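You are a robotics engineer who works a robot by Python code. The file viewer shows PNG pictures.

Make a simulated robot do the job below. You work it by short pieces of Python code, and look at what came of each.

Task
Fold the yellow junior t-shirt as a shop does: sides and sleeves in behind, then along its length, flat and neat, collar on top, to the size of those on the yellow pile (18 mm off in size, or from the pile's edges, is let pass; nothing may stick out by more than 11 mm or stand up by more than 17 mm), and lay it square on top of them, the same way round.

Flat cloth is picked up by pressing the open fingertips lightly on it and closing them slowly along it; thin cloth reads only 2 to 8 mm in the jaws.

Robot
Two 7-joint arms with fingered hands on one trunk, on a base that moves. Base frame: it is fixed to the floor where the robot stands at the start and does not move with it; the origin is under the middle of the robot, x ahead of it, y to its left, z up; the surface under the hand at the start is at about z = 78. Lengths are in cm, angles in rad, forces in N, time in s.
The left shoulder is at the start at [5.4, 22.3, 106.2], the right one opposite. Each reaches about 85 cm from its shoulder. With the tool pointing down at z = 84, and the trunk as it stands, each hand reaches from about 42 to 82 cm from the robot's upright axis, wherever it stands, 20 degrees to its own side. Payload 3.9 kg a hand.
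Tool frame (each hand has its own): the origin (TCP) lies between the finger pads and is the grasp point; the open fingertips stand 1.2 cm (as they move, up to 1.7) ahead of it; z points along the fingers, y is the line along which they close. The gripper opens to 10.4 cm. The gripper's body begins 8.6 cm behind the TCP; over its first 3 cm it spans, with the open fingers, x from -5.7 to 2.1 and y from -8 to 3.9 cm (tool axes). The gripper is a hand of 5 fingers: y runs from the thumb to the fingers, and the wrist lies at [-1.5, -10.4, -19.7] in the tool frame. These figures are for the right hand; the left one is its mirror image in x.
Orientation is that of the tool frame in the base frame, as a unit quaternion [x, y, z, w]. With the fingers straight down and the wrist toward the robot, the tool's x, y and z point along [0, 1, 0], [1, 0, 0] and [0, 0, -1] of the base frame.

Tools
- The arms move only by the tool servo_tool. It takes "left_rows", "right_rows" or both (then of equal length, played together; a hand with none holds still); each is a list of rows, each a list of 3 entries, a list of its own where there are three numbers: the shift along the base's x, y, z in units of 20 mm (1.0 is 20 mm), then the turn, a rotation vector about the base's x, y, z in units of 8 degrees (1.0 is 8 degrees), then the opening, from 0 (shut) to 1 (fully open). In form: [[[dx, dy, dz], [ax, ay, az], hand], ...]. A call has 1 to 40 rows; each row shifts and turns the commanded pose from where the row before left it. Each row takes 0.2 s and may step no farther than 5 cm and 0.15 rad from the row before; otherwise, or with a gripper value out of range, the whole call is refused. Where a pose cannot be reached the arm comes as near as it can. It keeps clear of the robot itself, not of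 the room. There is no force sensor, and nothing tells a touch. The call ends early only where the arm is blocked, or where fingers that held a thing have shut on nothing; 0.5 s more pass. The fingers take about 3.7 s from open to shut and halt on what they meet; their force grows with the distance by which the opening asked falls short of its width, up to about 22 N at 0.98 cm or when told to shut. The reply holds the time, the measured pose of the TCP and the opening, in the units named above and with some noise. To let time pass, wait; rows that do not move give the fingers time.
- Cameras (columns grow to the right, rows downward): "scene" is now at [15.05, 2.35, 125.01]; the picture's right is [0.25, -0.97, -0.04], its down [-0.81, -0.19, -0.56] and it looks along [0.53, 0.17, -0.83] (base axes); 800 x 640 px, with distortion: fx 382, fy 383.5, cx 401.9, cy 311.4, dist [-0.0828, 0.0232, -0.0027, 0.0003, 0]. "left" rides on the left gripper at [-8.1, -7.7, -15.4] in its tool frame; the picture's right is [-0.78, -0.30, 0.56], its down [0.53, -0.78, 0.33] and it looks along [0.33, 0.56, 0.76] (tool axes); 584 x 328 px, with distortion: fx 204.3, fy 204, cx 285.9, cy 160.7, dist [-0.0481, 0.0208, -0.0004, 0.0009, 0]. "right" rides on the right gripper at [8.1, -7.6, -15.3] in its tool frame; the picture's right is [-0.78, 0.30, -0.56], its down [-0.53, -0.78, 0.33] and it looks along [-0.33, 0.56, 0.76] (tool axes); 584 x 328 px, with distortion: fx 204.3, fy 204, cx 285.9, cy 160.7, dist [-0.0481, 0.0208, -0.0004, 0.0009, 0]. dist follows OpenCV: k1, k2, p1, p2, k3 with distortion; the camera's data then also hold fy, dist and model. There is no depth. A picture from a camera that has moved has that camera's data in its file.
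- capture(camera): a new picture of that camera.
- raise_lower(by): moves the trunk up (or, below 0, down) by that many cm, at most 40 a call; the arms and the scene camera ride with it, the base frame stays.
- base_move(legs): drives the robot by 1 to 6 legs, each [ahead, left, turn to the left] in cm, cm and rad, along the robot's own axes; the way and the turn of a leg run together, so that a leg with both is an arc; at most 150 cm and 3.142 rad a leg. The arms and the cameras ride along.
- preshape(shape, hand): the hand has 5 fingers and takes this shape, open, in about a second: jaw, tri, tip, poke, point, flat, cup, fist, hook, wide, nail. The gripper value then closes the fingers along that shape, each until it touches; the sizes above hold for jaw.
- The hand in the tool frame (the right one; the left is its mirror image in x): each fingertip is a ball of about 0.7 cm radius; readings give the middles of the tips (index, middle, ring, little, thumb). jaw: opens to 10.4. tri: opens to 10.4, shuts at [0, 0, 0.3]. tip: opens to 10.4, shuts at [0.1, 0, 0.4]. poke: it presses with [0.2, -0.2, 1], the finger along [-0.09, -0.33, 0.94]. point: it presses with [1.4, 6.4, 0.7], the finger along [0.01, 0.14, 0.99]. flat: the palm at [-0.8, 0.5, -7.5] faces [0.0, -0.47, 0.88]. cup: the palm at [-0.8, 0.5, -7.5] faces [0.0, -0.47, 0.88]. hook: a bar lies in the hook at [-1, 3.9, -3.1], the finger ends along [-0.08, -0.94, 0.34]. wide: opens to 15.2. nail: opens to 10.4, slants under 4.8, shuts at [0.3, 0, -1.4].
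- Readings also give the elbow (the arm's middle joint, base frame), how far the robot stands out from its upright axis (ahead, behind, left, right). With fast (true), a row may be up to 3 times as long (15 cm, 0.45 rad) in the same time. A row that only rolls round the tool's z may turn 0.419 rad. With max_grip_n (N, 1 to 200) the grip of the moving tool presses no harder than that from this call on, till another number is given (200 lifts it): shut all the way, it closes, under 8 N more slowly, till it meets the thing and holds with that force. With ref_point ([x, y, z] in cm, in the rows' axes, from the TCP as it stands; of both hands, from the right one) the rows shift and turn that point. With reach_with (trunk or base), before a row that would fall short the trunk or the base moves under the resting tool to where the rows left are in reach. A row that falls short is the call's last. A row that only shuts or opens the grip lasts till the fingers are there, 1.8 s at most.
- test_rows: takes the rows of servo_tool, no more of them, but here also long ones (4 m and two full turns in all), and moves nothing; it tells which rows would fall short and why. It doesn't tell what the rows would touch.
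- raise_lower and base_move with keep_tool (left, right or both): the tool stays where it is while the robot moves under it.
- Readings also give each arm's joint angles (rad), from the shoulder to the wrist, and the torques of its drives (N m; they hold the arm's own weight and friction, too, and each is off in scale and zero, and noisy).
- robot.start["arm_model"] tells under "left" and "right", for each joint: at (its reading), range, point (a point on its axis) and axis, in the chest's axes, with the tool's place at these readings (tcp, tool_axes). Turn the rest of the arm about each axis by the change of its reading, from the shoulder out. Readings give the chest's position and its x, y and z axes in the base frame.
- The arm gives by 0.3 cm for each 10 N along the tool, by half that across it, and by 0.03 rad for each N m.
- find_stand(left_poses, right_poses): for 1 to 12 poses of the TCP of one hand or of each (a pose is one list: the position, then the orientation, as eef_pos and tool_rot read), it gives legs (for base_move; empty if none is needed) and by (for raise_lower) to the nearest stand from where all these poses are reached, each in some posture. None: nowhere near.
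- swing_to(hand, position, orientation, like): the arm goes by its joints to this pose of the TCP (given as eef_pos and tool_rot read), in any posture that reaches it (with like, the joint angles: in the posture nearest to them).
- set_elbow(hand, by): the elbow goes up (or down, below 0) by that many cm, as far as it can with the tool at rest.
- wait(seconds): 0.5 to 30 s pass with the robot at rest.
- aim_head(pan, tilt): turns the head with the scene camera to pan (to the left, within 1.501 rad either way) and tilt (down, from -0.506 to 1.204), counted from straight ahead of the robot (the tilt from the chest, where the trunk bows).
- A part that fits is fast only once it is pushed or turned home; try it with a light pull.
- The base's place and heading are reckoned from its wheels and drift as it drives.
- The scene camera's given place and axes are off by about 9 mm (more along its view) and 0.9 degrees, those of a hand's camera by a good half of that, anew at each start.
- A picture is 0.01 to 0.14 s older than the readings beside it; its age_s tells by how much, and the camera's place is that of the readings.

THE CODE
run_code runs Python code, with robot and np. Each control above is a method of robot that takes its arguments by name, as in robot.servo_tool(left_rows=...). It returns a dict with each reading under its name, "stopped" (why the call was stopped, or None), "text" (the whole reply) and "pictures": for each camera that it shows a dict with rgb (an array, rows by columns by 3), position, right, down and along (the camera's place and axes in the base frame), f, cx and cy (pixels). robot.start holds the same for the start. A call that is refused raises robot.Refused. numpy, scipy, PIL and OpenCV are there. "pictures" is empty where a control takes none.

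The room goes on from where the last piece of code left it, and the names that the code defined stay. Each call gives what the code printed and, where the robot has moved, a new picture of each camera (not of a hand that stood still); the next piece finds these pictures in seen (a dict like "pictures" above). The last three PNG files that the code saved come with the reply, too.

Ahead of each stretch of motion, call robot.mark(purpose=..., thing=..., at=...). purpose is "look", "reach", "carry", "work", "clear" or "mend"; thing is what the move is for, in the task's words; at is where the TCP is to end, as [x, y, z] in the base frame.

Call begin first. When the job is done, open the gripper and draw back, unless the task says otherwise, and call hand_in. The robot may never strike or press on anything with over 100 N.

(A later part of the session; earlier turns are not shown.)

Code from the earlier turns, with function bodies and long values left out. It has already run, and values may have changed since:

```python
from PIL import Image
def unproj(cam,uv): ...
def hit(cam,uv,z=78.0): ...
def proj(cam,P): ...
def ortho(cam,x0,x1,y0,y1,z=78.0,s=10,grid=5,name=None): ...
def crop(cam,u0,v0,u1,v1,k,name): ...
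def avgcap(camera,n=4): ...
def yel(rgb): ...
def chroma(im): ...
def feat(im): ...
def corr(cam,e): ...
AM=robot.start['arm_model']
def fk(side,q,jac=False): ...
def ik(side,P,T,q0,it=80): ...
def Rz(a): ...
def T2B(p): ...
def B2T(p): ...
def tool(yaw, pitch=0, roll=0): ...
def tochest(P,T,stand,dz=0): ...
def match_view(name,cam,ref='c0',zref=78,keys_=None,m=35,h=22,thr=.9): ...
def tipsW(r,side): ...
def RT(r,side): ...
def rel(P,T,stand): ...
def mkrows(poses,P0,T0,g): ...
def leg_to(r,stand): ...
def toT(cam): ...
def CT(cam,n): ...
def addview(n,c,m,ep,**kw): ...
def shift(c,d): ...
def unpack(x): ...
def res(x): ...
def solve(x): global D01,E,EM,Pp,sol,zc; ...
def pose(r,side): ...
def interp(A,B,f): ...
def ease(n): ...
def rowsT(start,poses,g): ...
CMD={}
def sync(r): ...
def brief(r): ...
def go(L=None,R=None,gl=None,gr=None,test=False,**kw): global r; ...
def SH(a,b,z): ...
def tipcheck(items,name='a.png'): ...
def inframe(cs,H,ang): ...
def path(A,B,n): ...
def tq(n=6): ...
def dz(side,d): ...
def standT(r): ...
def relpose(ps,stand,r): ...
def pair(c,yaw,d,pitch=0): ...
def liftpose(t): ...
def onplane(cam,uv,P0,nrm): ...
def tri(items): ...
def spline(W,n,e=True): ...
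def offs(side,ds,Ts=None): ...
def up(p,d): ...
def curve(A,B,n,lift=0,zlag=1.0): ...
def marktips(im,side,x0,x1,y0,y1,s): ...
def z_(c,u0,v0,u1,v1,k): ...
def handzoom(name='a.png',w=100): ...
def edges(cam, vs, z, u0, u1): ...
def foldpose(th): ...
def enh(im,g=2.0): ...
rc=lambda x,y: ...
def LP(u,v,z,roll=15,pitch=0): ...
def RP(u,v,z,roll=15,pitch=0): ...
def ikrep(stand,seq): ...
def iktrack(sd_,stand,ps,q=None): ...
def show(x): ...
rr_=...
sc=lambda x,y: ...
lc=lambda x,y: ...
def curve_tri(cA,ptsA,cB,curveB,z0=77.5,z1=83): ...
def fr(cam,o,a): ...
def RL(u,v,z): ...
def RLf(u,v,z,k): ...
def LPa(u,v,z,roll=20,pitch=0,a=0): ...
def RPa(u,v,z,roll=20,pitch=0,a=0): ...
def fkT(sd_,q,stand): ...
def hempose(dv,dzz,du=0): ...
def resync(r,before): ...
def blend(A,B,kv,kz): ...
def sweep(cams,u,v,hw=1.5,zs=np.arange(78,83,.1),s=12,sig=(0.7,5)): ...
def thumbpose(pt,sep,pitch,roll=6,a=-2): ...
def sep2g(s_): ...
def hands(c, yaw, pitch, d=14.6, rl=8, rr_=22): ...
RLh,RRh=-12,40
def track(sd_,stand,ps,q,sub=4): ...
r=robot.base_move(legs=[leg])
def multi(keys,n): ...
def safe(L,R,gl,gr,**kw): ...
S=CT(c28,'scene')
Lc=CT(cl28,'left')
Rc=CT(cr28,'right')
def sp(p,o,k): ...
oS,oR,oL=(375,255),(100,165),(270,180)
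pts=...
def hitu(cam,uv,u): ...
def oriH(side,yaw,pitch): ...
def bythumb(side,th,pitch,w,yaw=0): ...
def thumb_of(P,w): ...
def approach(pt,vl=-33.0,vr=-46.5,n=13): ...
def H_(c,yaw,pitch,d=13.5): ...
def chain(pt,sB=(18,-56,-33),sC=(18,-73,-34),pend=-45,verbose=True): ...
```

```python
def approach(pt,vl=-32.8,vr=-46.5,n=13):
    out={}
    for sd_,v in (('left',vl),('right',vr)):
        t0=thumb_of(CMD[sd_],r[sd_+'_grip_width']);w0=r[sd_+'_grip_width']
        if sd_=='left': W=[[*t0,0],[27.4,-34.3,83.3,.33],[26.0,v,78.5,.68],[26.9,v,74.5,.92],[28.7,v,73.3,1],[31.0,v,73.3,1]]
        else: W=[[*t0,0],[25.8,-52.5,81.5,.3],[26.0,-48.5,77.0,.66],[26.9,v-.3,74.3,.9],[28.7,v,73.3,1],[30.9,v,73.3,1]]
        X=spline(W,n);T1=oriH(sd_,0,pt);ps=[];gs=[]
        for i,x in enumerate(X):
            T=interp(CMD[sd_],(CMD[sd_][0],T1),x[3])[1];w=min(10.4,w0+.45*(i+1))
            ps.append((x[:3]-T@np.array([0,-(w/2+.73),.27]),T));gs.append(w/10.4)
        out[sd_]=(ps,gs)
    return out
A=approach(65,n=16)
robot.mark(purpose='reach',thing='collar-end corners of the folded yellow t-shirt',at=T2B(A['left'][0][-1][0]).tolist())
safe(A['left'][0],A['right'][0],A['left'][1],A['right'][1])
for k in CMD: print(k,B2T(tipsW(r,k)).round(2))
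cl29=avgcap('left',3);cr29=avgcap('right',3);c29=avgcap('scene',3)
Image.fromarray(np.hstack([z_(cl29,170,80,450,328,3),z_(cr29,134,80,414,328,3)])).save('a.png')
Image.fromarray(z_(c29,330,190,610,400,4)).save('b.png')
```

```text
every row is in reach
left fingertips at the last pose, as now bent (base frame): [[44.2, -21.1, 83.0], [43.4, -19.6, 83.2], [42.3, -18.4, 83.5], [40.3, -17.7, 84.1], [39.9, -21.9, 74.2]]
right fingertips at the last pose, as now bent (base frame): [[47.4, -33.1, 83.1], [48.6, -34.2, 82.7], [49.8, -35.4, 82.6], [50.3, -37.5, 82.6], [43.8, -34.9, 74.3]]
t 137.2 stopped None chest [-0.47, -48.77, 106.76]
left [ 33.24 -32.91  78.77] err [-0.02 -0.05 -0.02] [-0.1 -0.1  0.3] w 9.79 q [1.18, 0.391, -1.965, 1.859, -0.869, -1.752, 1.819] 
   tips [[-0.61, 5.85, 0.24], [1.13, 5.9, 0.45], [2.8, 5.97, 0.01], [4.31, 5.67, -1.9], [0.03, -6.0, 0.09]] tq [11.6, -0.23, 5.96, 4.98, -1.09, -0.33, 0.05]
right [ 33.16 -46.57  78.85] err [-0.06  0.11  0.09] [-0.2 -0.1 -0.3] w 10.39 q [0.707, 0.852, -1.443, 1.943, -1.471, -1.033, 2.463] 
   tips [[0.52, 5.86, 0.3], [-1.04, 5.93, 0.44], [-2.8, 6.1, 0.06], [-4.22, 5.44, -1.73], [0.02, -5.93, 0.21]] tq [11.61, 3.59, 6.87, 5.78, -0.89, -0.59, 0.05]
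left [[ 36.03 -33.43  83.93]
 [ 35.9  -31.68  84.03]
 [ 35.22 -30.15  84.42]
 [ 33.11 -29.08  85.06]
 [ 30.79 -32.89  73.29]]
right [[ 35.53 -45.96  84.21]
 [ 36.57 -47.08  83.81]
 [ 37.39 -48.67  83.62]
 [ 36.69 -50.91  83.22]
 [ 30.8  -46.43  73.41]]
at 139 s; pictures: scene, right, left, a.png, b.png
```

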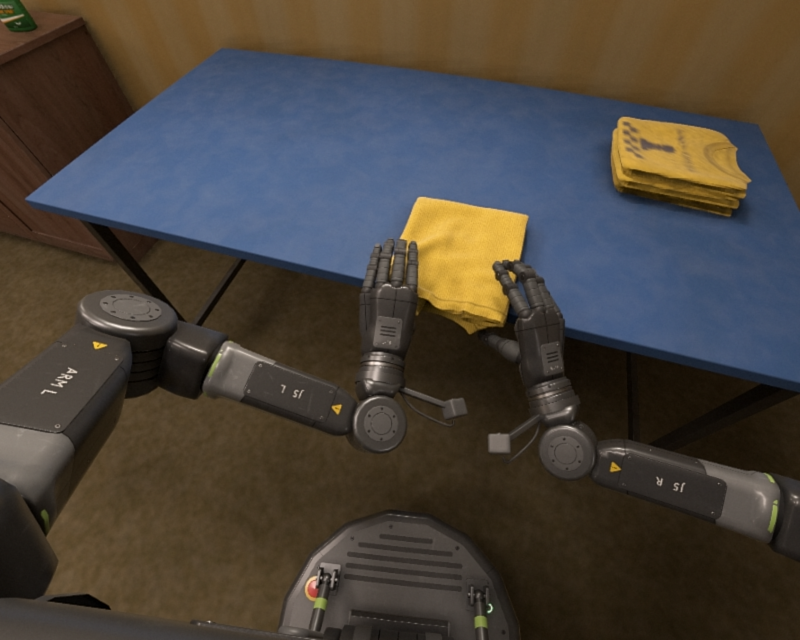

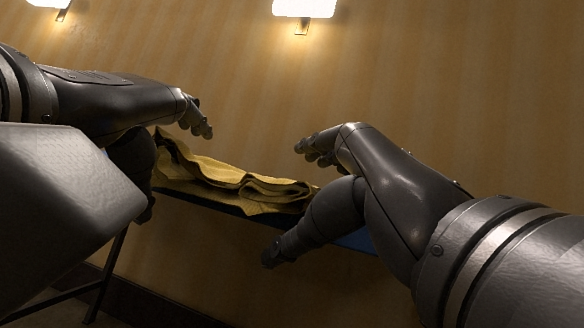

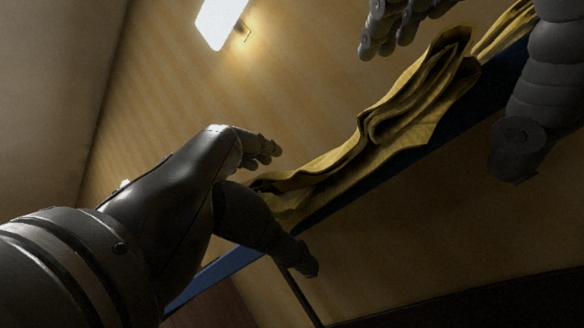

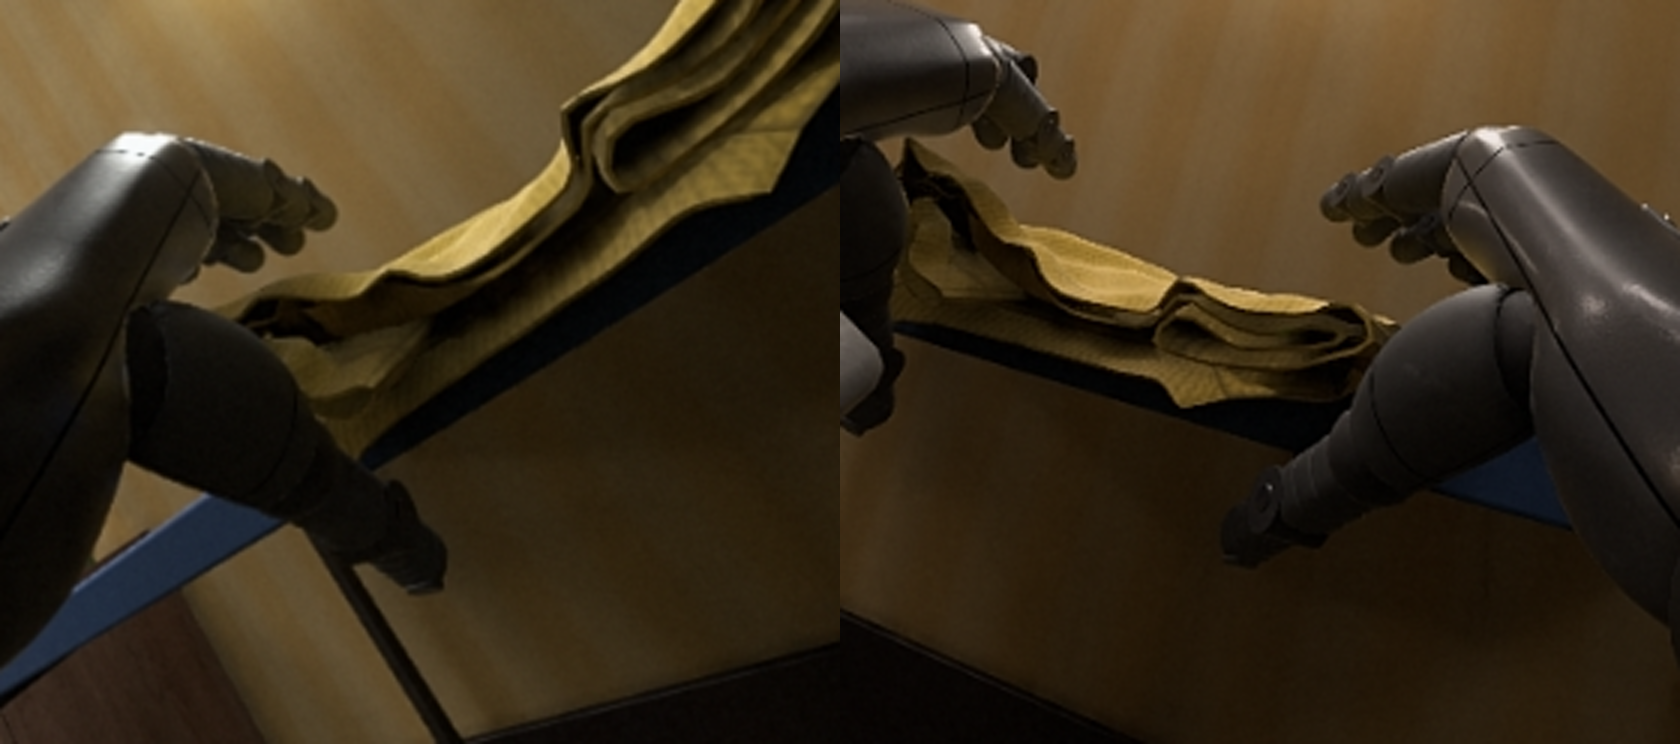

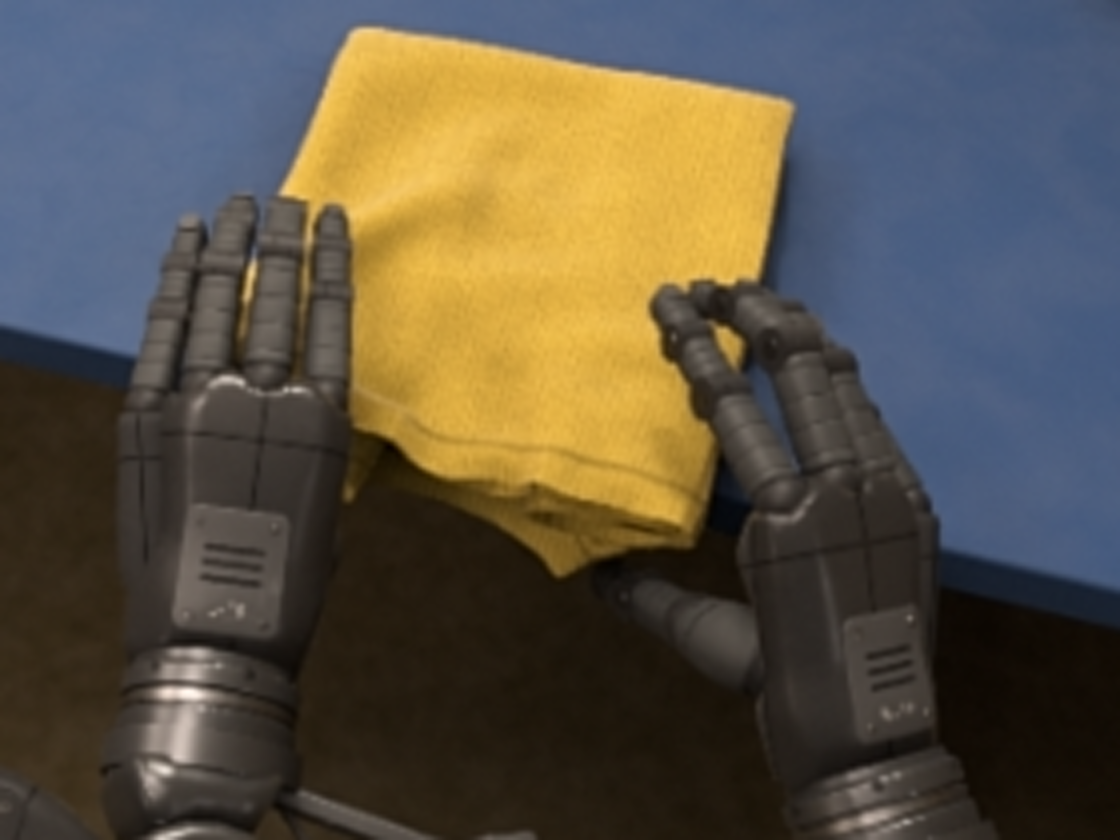

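```python
L=[];R=[];G=[]
n=20
for i in range(n):
    g=max(0,1-(i+1)/18);w=max(.8,10.4*g);p=(10.4-w)/9.6
    x=min(1,p/.75);s_=x*x*(3-2*x)*.6+x*.4
    z=73.3+5.25*s_
    du=np.interp(z,[73.3,75,77.7,78.55],[0,.15,.2,.45])
    L.append(bythumb('left',[31.0+du,-32.8,z],65,w));R.append(bythumb('right',[30.9+du*.9,-46.5,z],65,w));G.append(g)
robot.mark(purpose='reach',thing='collar-end corners of the folded yellow t-shirt',at=T2B(L[-1][0]).tolist())
safe(L,R,G,G)
for k in CMD: print(k,B2T(tipsW(r,k)).round(2))
cl30=avgcap('left',3);cr30=avgcap('right',3);c30=avgcap('scene',3)
Image.fromarray(np.hstack([z_(cl30,200,40,480,288,3),z_(cr30,104,80,384,328,3)])).save('a.png')
Image.fromarray(z_(c30,330,190,610,400,4)).save('b.png')
```

```text
every row is in reach
left fingertips at the last pose, as now bent (base frame): [[42.9, -21.5, 84.8], [42.2, -19.9, 85.0], [41.1, -18.6, 85.4], [38.8, -18.2, 86.0], [37.8, -22.6, 74.2]]
right fingertips at the last pose, as now bent (base frame): [[46.1, -33.7, 85.1], [47.5, -34.5, 84.6], [48.8, -35.7, 84.4], [48.8, -38.0, 84.0], [41.8, -35.6, 74.3]]
t 145.7 stopped None chest [-0.51, -48.79, 106.8]
left [ 31.64 -32.9   79.75] err [-0.05 -0.04  0.06] [-0.2 -0.2  0.4] w 0.76 q [1.127, 0.426, -1.911, 1.927, -0.927, -1.745, 1.745] 
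   tips [[-0.67, 1.29, 0.35], [1.13, 1.18, 0.39], [2.64, 0.67, 0.03], [4.23, 0.88, -1.24], [-0.18, -0.37, 0.1]] tq [11.29, 0.55, 5.59, 5.68, -0.9, -0.13, 0.09]
right [ 31.52 -46.64  79.72] err [-0.07  0.04  0.06] [-0.3 -0.3 -0.2] w 0.28 q [0.679, 0.869, -1.438, 2.005, -1.468, -1.045, 2.414] 
   tips [[0.78, 0.82, 0.42], [-1.02, 0.9, 0.35], [-2.8, 0.6, 0.12], [-4.22, 0.35, -1.34], [0.21, -0.7, 0.2]] tq [10.12, 3.88, 5.92, 5.53, -0.86, -0.4, 0.07]
left [[ 32.62 -33.47  80.72]
 [ 32.26 -31.7   80.76]
 [ 31.43 -30.31  80.57]
 [ 30.09 -29.02  81.42]
 [ 31.61 -33.05  79.36]]
right [[ 31.71 -45.77  80.54]
 [ 32.74 -47.2   80.15]
 [ 33.49 -48.71  79.48]
 [ 33.19 -50.74  79.35]
 [ 31.25 -46.35  79.08]]
at 146 s; pictures: scene, right, left, a.png, b.png
```

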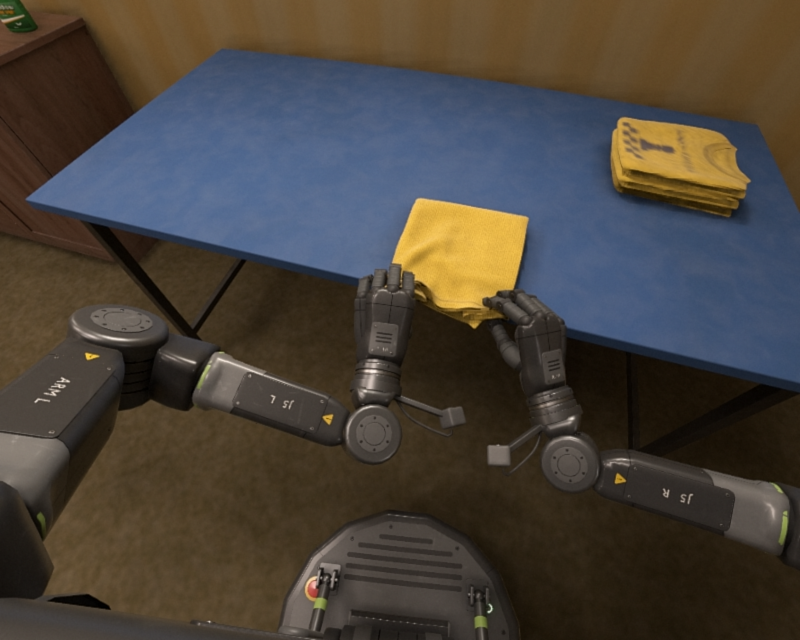

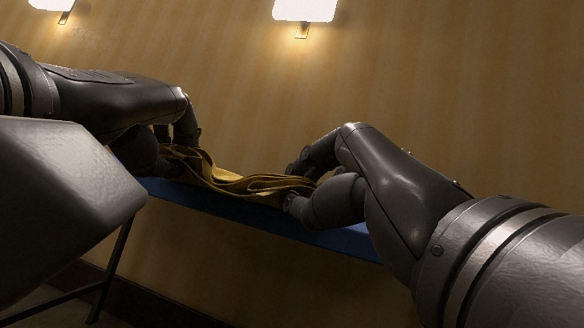

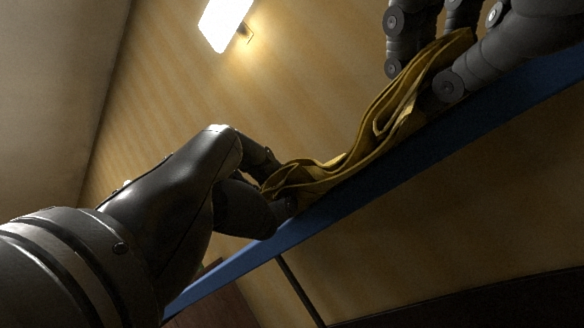

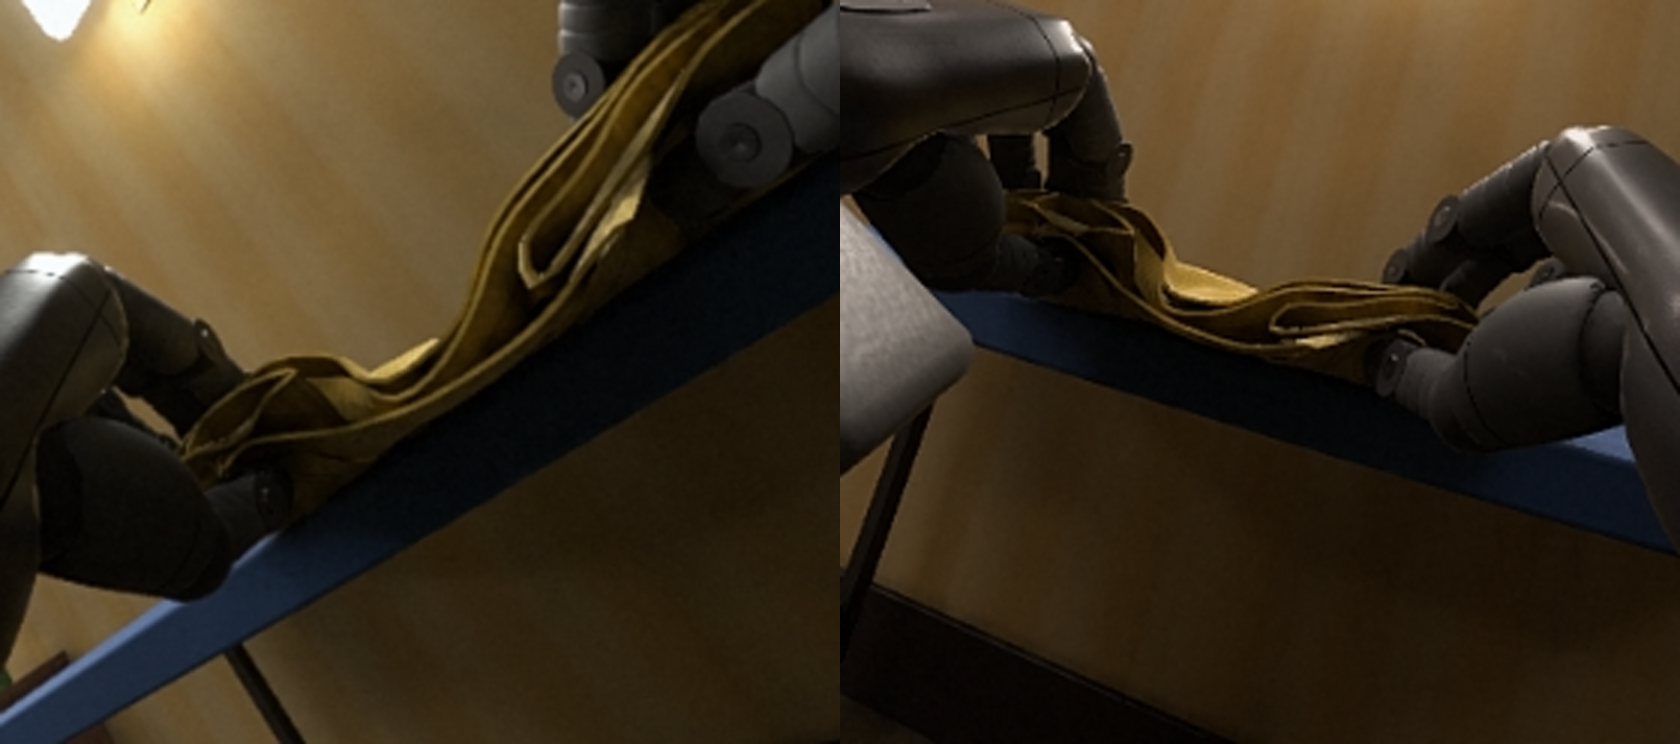

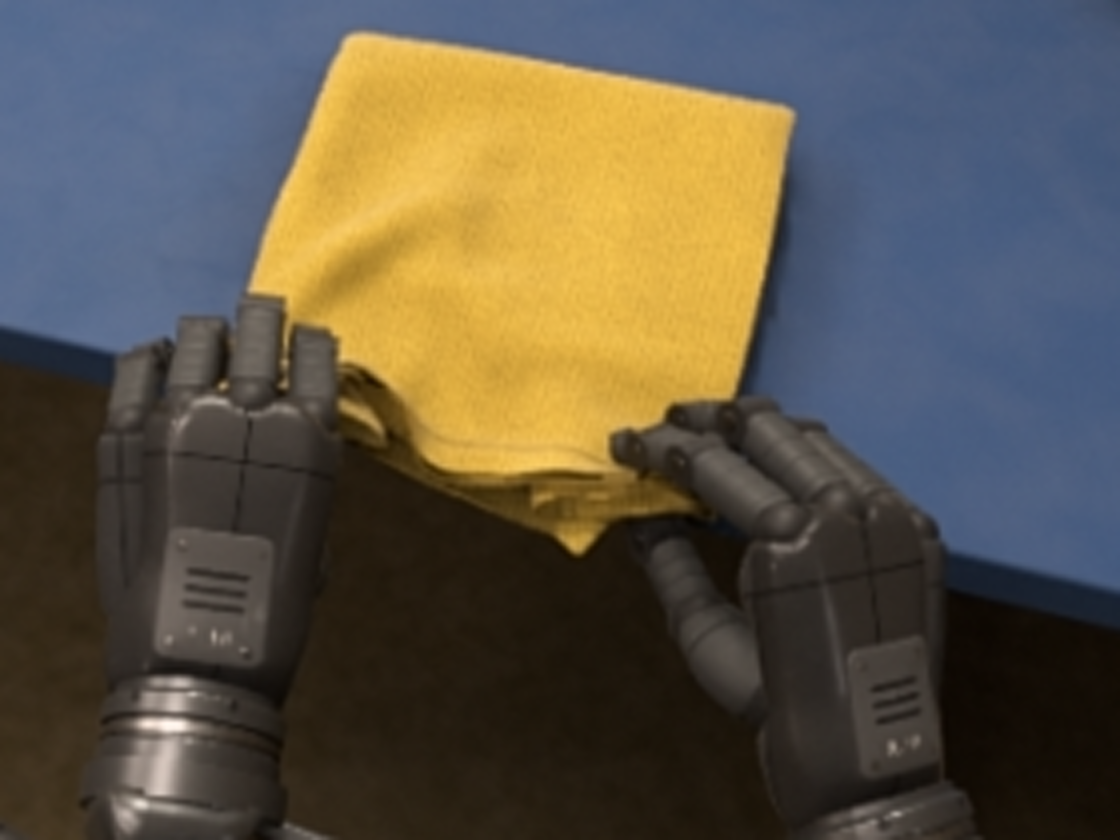

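```python
c0=(CMD['left'][0]+CMD['right'][0])/2;d0=CMD['left'][0][1]-CMD['right'][0][1];print(c0,d0)
W=[[*c0,0,65,d0],[32.2,-39.7,84.5,0,55,13.95],[34.4,-39.7,90,0,40,14.15],[38.3,-39.6,95.3,0,24,14.25],[42.3,-39.3,99.5,-2,9,14.25],[43.5,-38.5,103.5,-6,0,14.25]]
X=spline(W,22)
hs=[H_(x[:3],x[3],x[4],x[5]) for x in X]
L=[h[0] for h in hs];R=[h[1] for h in hs]
robot.mark(purpose='carry',thing='folded yellow t-shirt',at=T2B(L[-1][0]).tolist())
safe(L,R,[0]*22,[0]*22)
cl31=avgcap('left',3);cr31=avgcap('right',3);c31=avgcap('scene',3)
Image.fromarray(np.hstack([z_(cl31,200,40,520,328,3),z_(cr31,64,40,384,328,3)])).save('a.png')
Image.fromarray(z_(c31,330,100,610,340,4)).save('b.png')
```

```text
[ 31.642 -39.765  79.674] 13.817416498094573
every row is in reach
left fingertips at the last pose, as now bent (base frame): [[53.0, -16.9, 103.0], [52.5, -15.3, 103.4], [51.8, -14.0, 104.1], [51.7, -12.6, 105.6], [51.2, -16.9, 103.4]]
right fingertips at the last pose, as now bent (base frame): [[55.1, -29.6, 103.7], [55.4, -30.9, 102.6], [55.4, -32.5, 101.7], [55.8, -34.6, 101.8], [53.7, -30.5, 103.5]]
t 150.5 stopped None chest [-0.34, -48.72, 106.81]
left [ 44.22 -31.51 103.55] err [-0.02 -0.09  0.05] [ 0.  -0.2 -0. ] w 0.57 q [1.799, 0.19, -1.117, 1.295, 0.929, -1.656, 0.567] 
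   tips [[-0.67, 1.29, 0.35], [1.16, 1.11, 0.43], [2.69, 0.65, -0.02], [4.36, 0.7, -1.14], [-0.21, -0.53, 0.05]] tq [17.69, 0.41, 6.82, 3.18, -0.74, 0.55, 0.12]
right [ 42.7  -45.63 103.46] err [-0.05 -0.05 -0.04] [-0.3 -0.2  0.2] w 0.26 q [1.724, 0.817, -1.197, 1.885, 1.122, -1.204, 1.634] 
   tips [[0.78, 0.82, 0.42], [-1.02, 0.9, 0.35], [-2.89, 0.43, 0.09], [-4.22, 0.35, -1.34], [0.13, -0.7, 0.14]] tq [19.91, -0.76, 9.36, -0.79, -0.74, 0.53, 0.08]
at 151 s; pictures: scene, right, left, a.png, b.png
```

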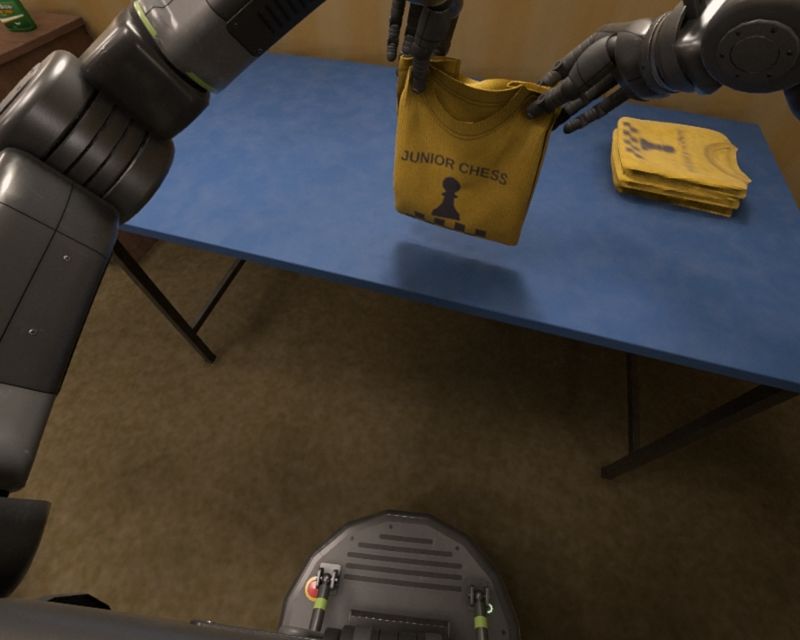

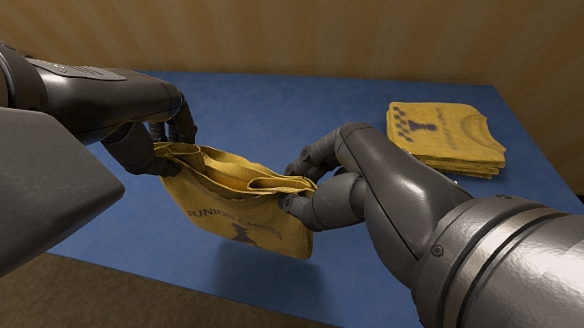

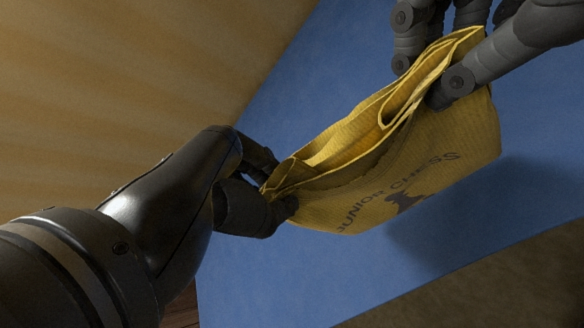

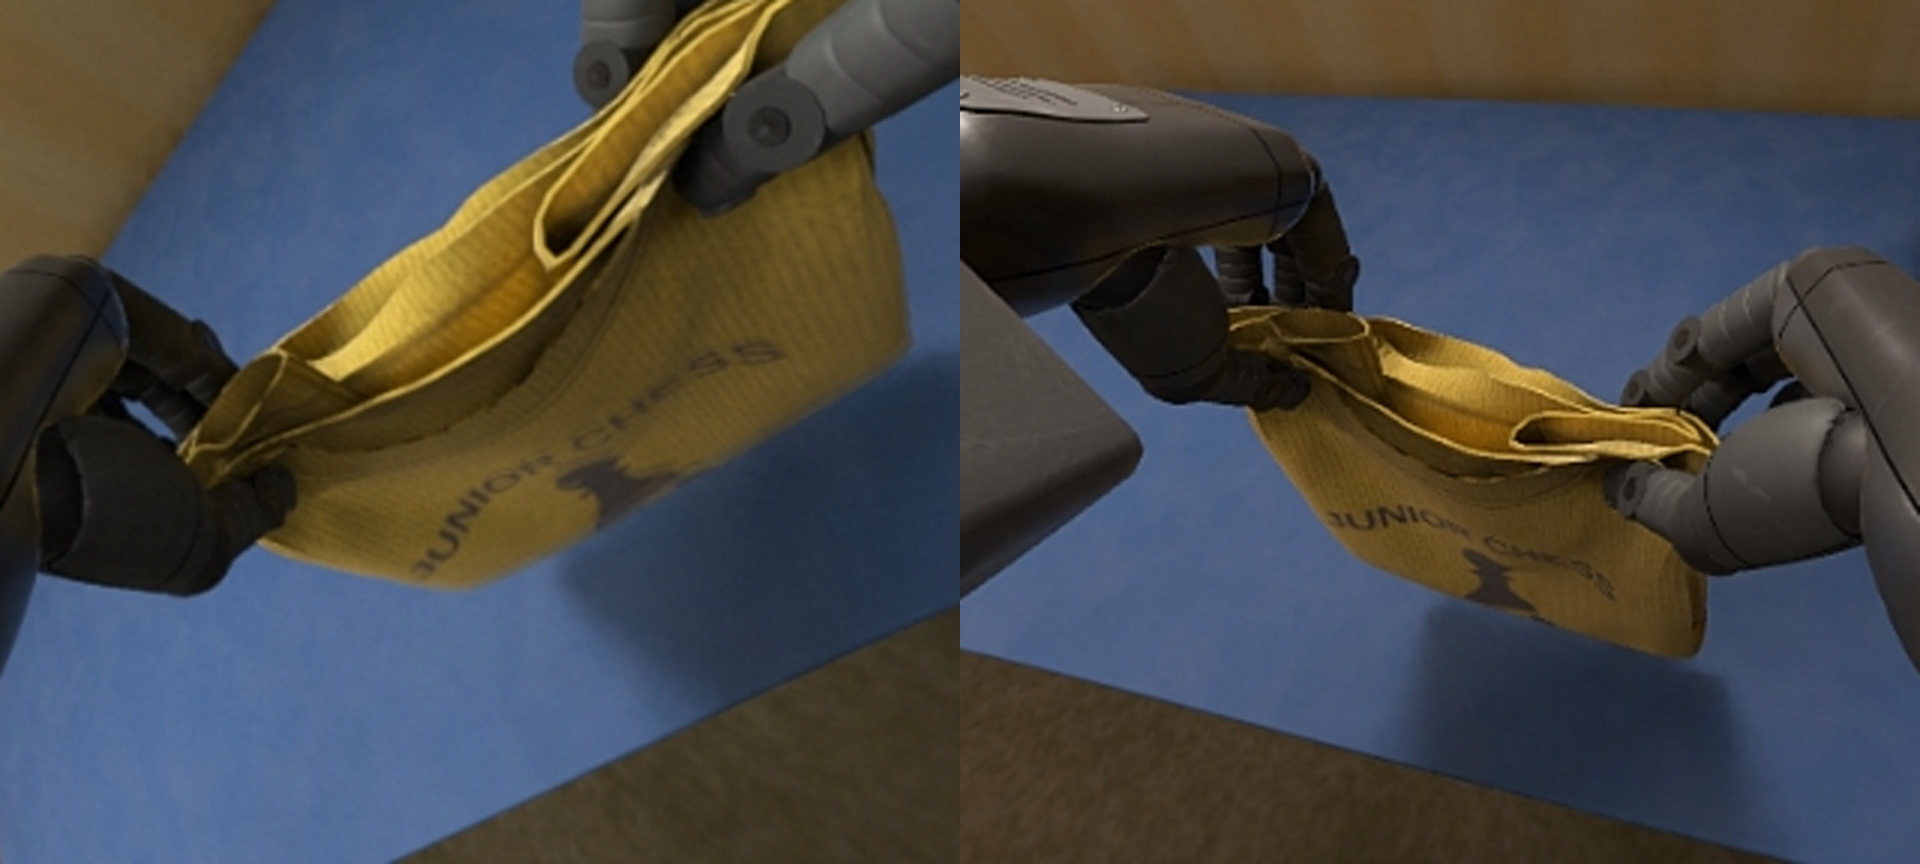

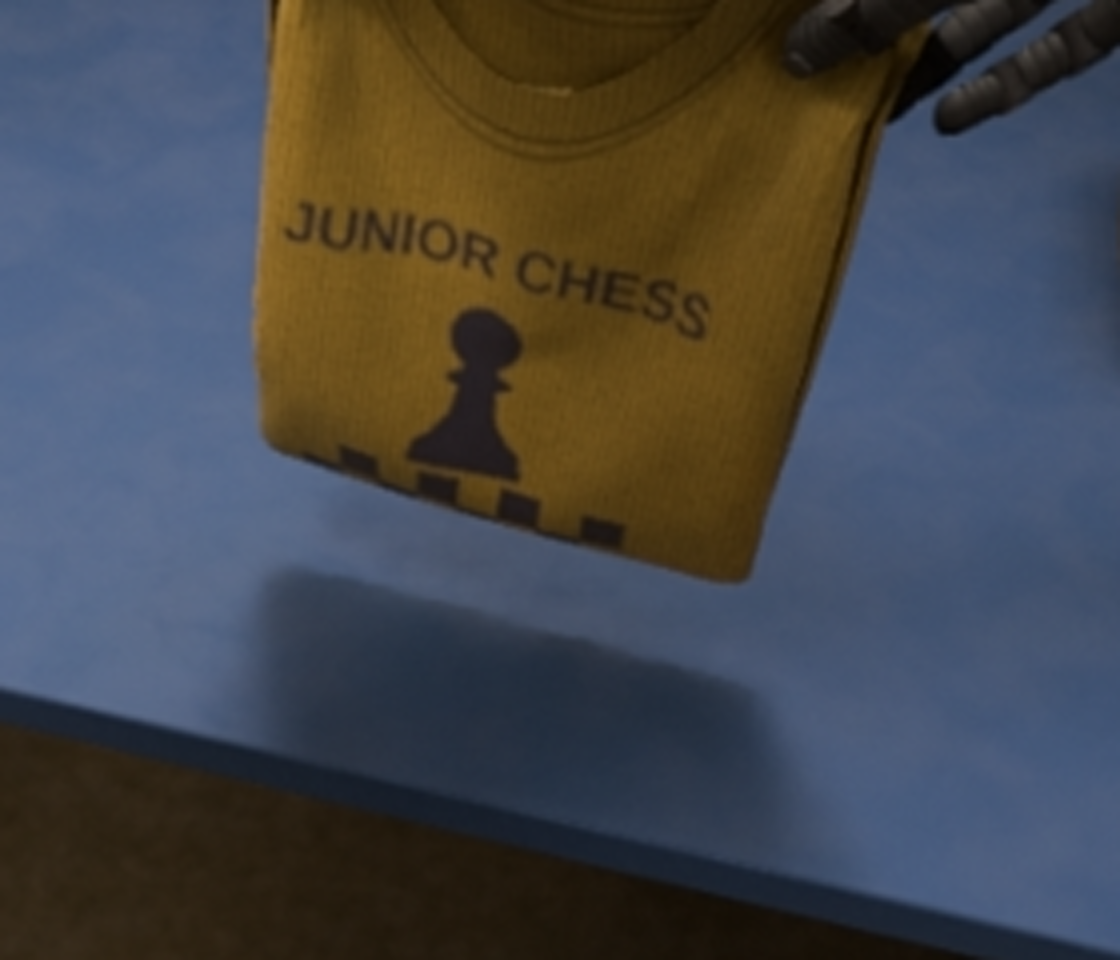

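```python
S=CT(c31,'scene');Lc=CT(cl31,'left');Rc=CT(cr31,'right')
oS,oL,oR=(330,100),(200,40),(64,40)
pts={'botL':[(S,sp((268,445),oS,4)),(Lc,sp((455,588),oL,3)),(Rc,sp((1355-960,558),oR,3))],
'botR':[(S,sp((745,580),oS,4)),(Lc,sp((910,350),oL,3)),(Rc,sp((1695-960,657),oR,3))],
'pawn':[(S,sp((487,312),oS,4)),(Lc,sp((568,470),oL,3)),(Rc,sp((1490-960,550),oR,3))],
'neckfront':[(S,sp((545,90),oS,4)),(Lc,sp((490,405),oL,3)),(Rc,sp((1478-960,475),oR,3))]}
for k,v in pts.items():
    P,e=tri(v);print(k,P.round(2),e)
Image.fromarray(z_(c31,380,40,580,260,5)).save('a.png')
Image.fromarray(np.hstack([z_(c31,600,105,760,225,6),z_(cr31,370,85,530,205,6)])).save('b.png')
Image.fromarray(np.hstack([ortho(S,60,95,-95,-58,z=83.2,s=22,grid=2),ortho(Rc,60,95,-95,-58,z=83.2,s=22,grid=2)])).save('c.png')
print(standT(r),np.array(AM['left']['range']),np.array(AM['right']['range']))
```

```text
botL [ 42.01 -27.77  85.59] [array([-8.3, -7.4]), array([ 5.1, -1.2]), array([4.5, 2.3])]
botR [ 40.63 -47.97  84.08] [array([-0.3, -0.4]), array([-2.8, -1.3]), array([0.4, 2.1])]
pawn [ 42.2  -37.05  92.09] [array([-0.1,  0.5]), array([ 1. , -2.9]), array([-2.3,  0.5])]
neckfront [ 42.88 -38.13  99.71] [array([1.3, 2.1]), array([ 1.9, -3.5]), array([-4.8, -0.9])]
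[-16.707 -46.404  11.434] [[-1.152  2.967]
 [-0.401  2.566]
 [-2.566  2.566]
 [ 0.035  2.513]
 [-2.862  2.862]
 [-2.007  2.007]
 [-3.002  3.002]] [[-1.152  2.967]
 [-0.401  2.566]
 [-2.566  2.566]
 [ 0.035  2.513]
 [-2.862  2.862]
 [-2.007  2.007]
 [-3.002  3.002]]
at 151 s; pictures: a.png, b.png, c.png
```

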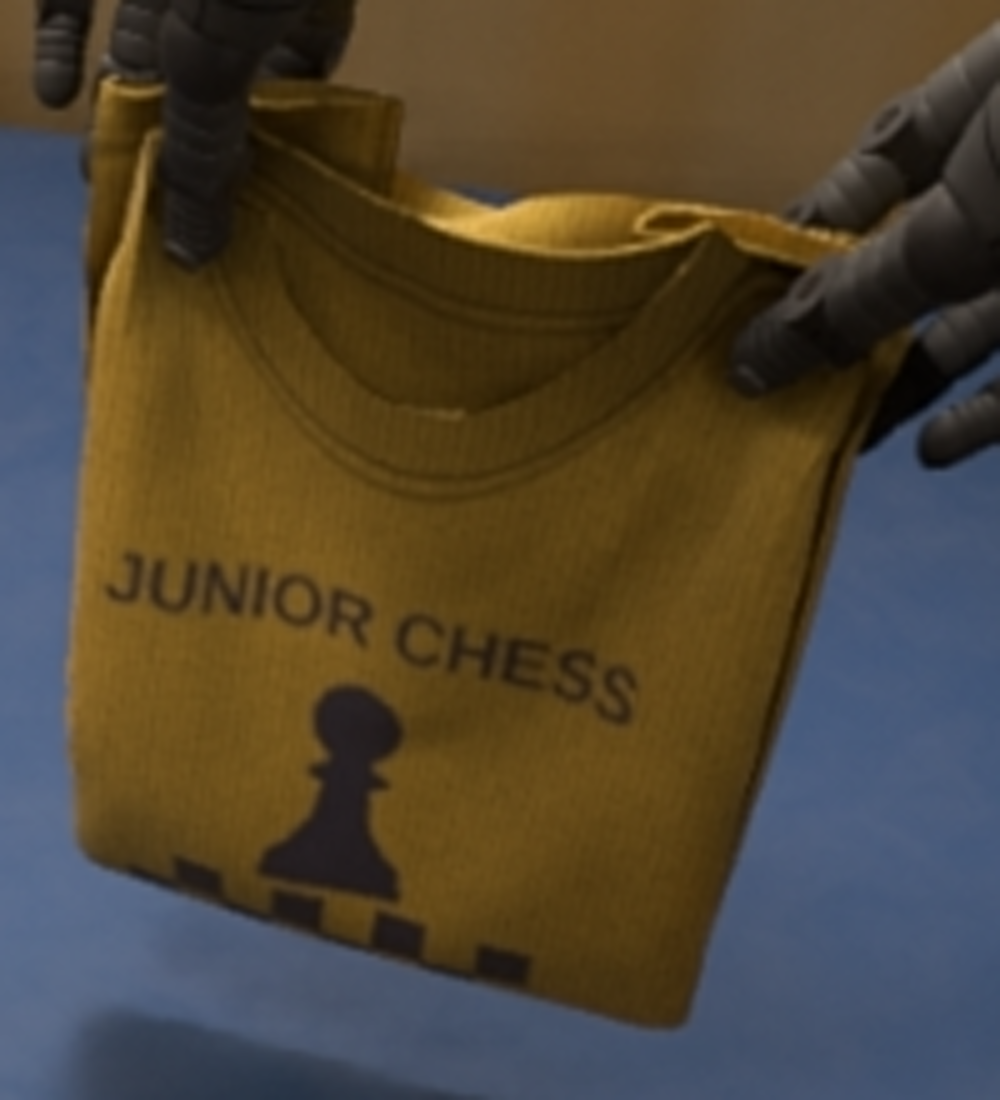

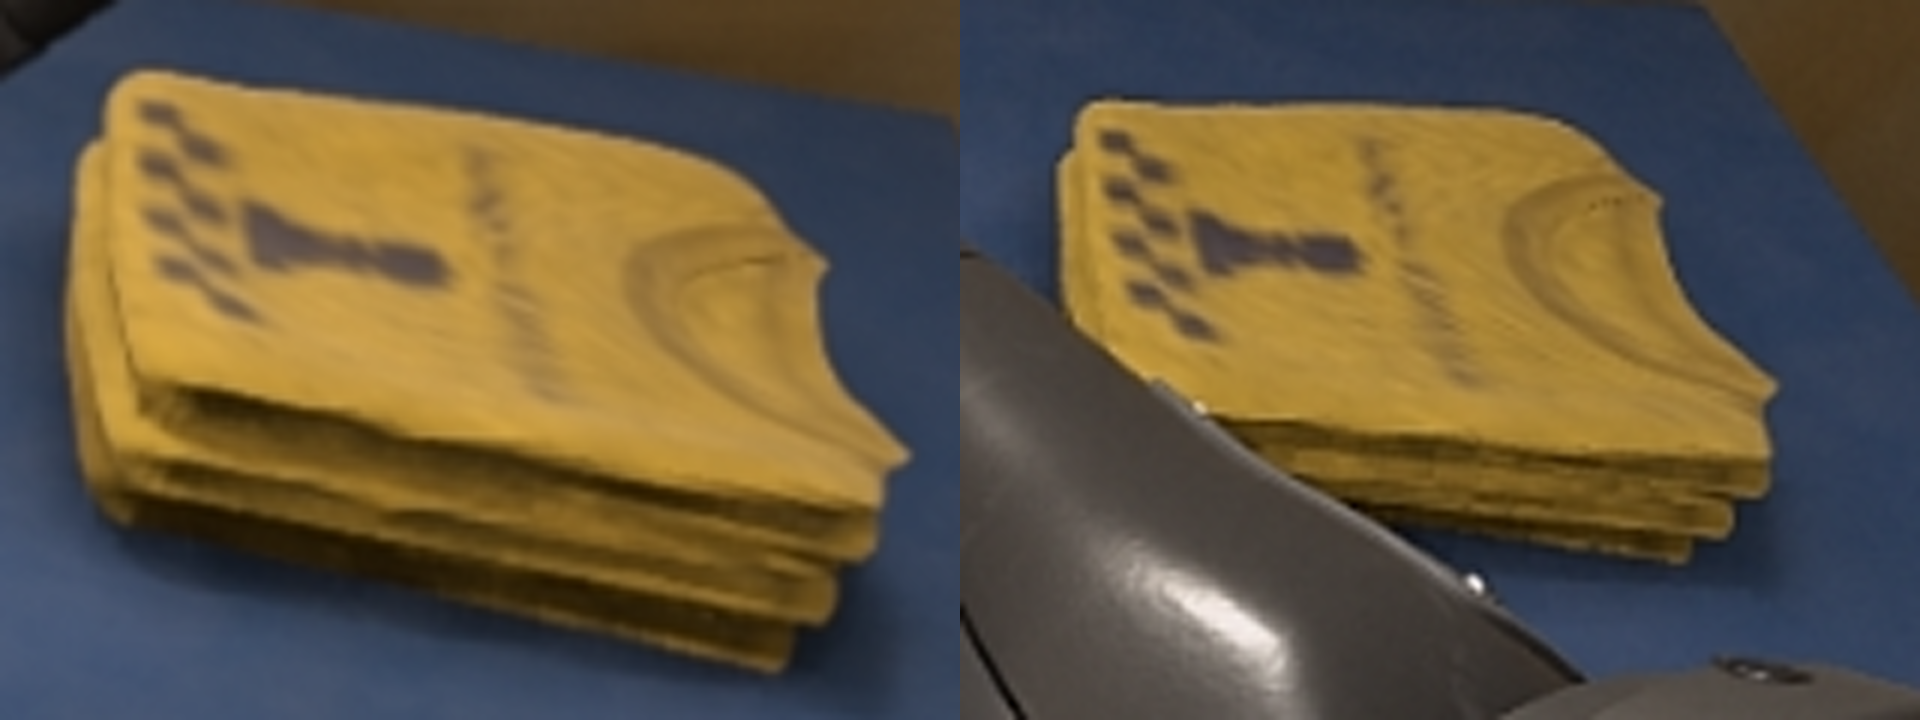

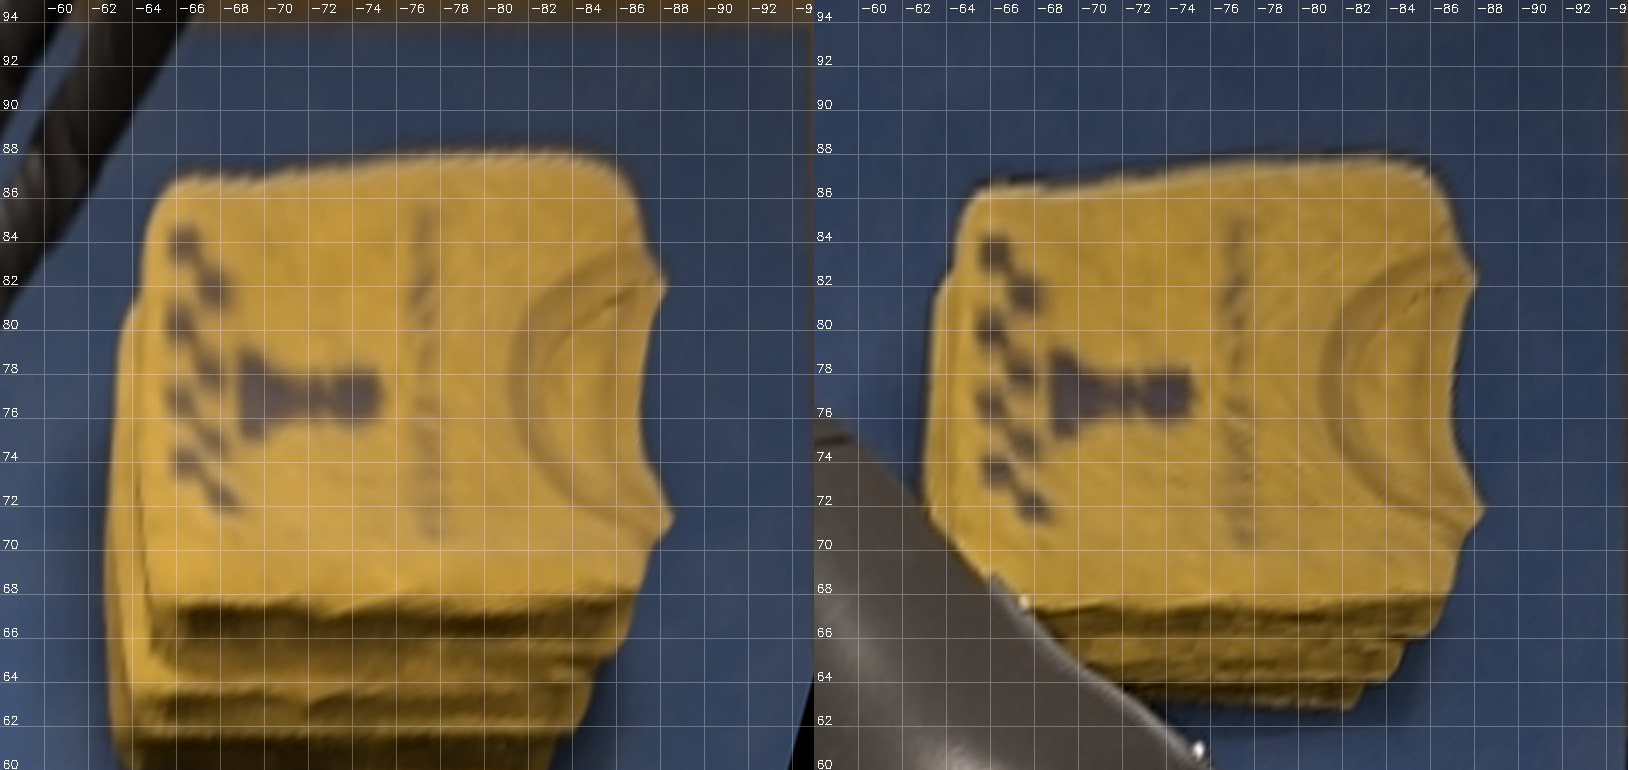

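```python
cl32=avgcap('left',5);cr32=avgcap('right',5);c32=avgcap('scene',5)
S=CT(c32,'scene');Lc=CT(cl32,'left');Rc=CT(cr32,'right')
Image.fromarray(z_(c32,385,40,575,140,8)).save('a.png')
Image.fromarray(z_(cr32,135,125,335,265,7)).save('b.png')
Image.fromarray(z_(cl32,250,15,510,245,5)).save('c.png')
rr_=robot.capture(camera='scene');print(rr_['t'])
```

```text
Traceback (most recent call last):
  File "code90", line 6, in <module>
    rr_=robot.capture(camera='scene');print(rr_['t'])
                                            ~~~^^^^^
KeyError: 't'
at 151 s; pictures: a.png, b.png, c.png
```

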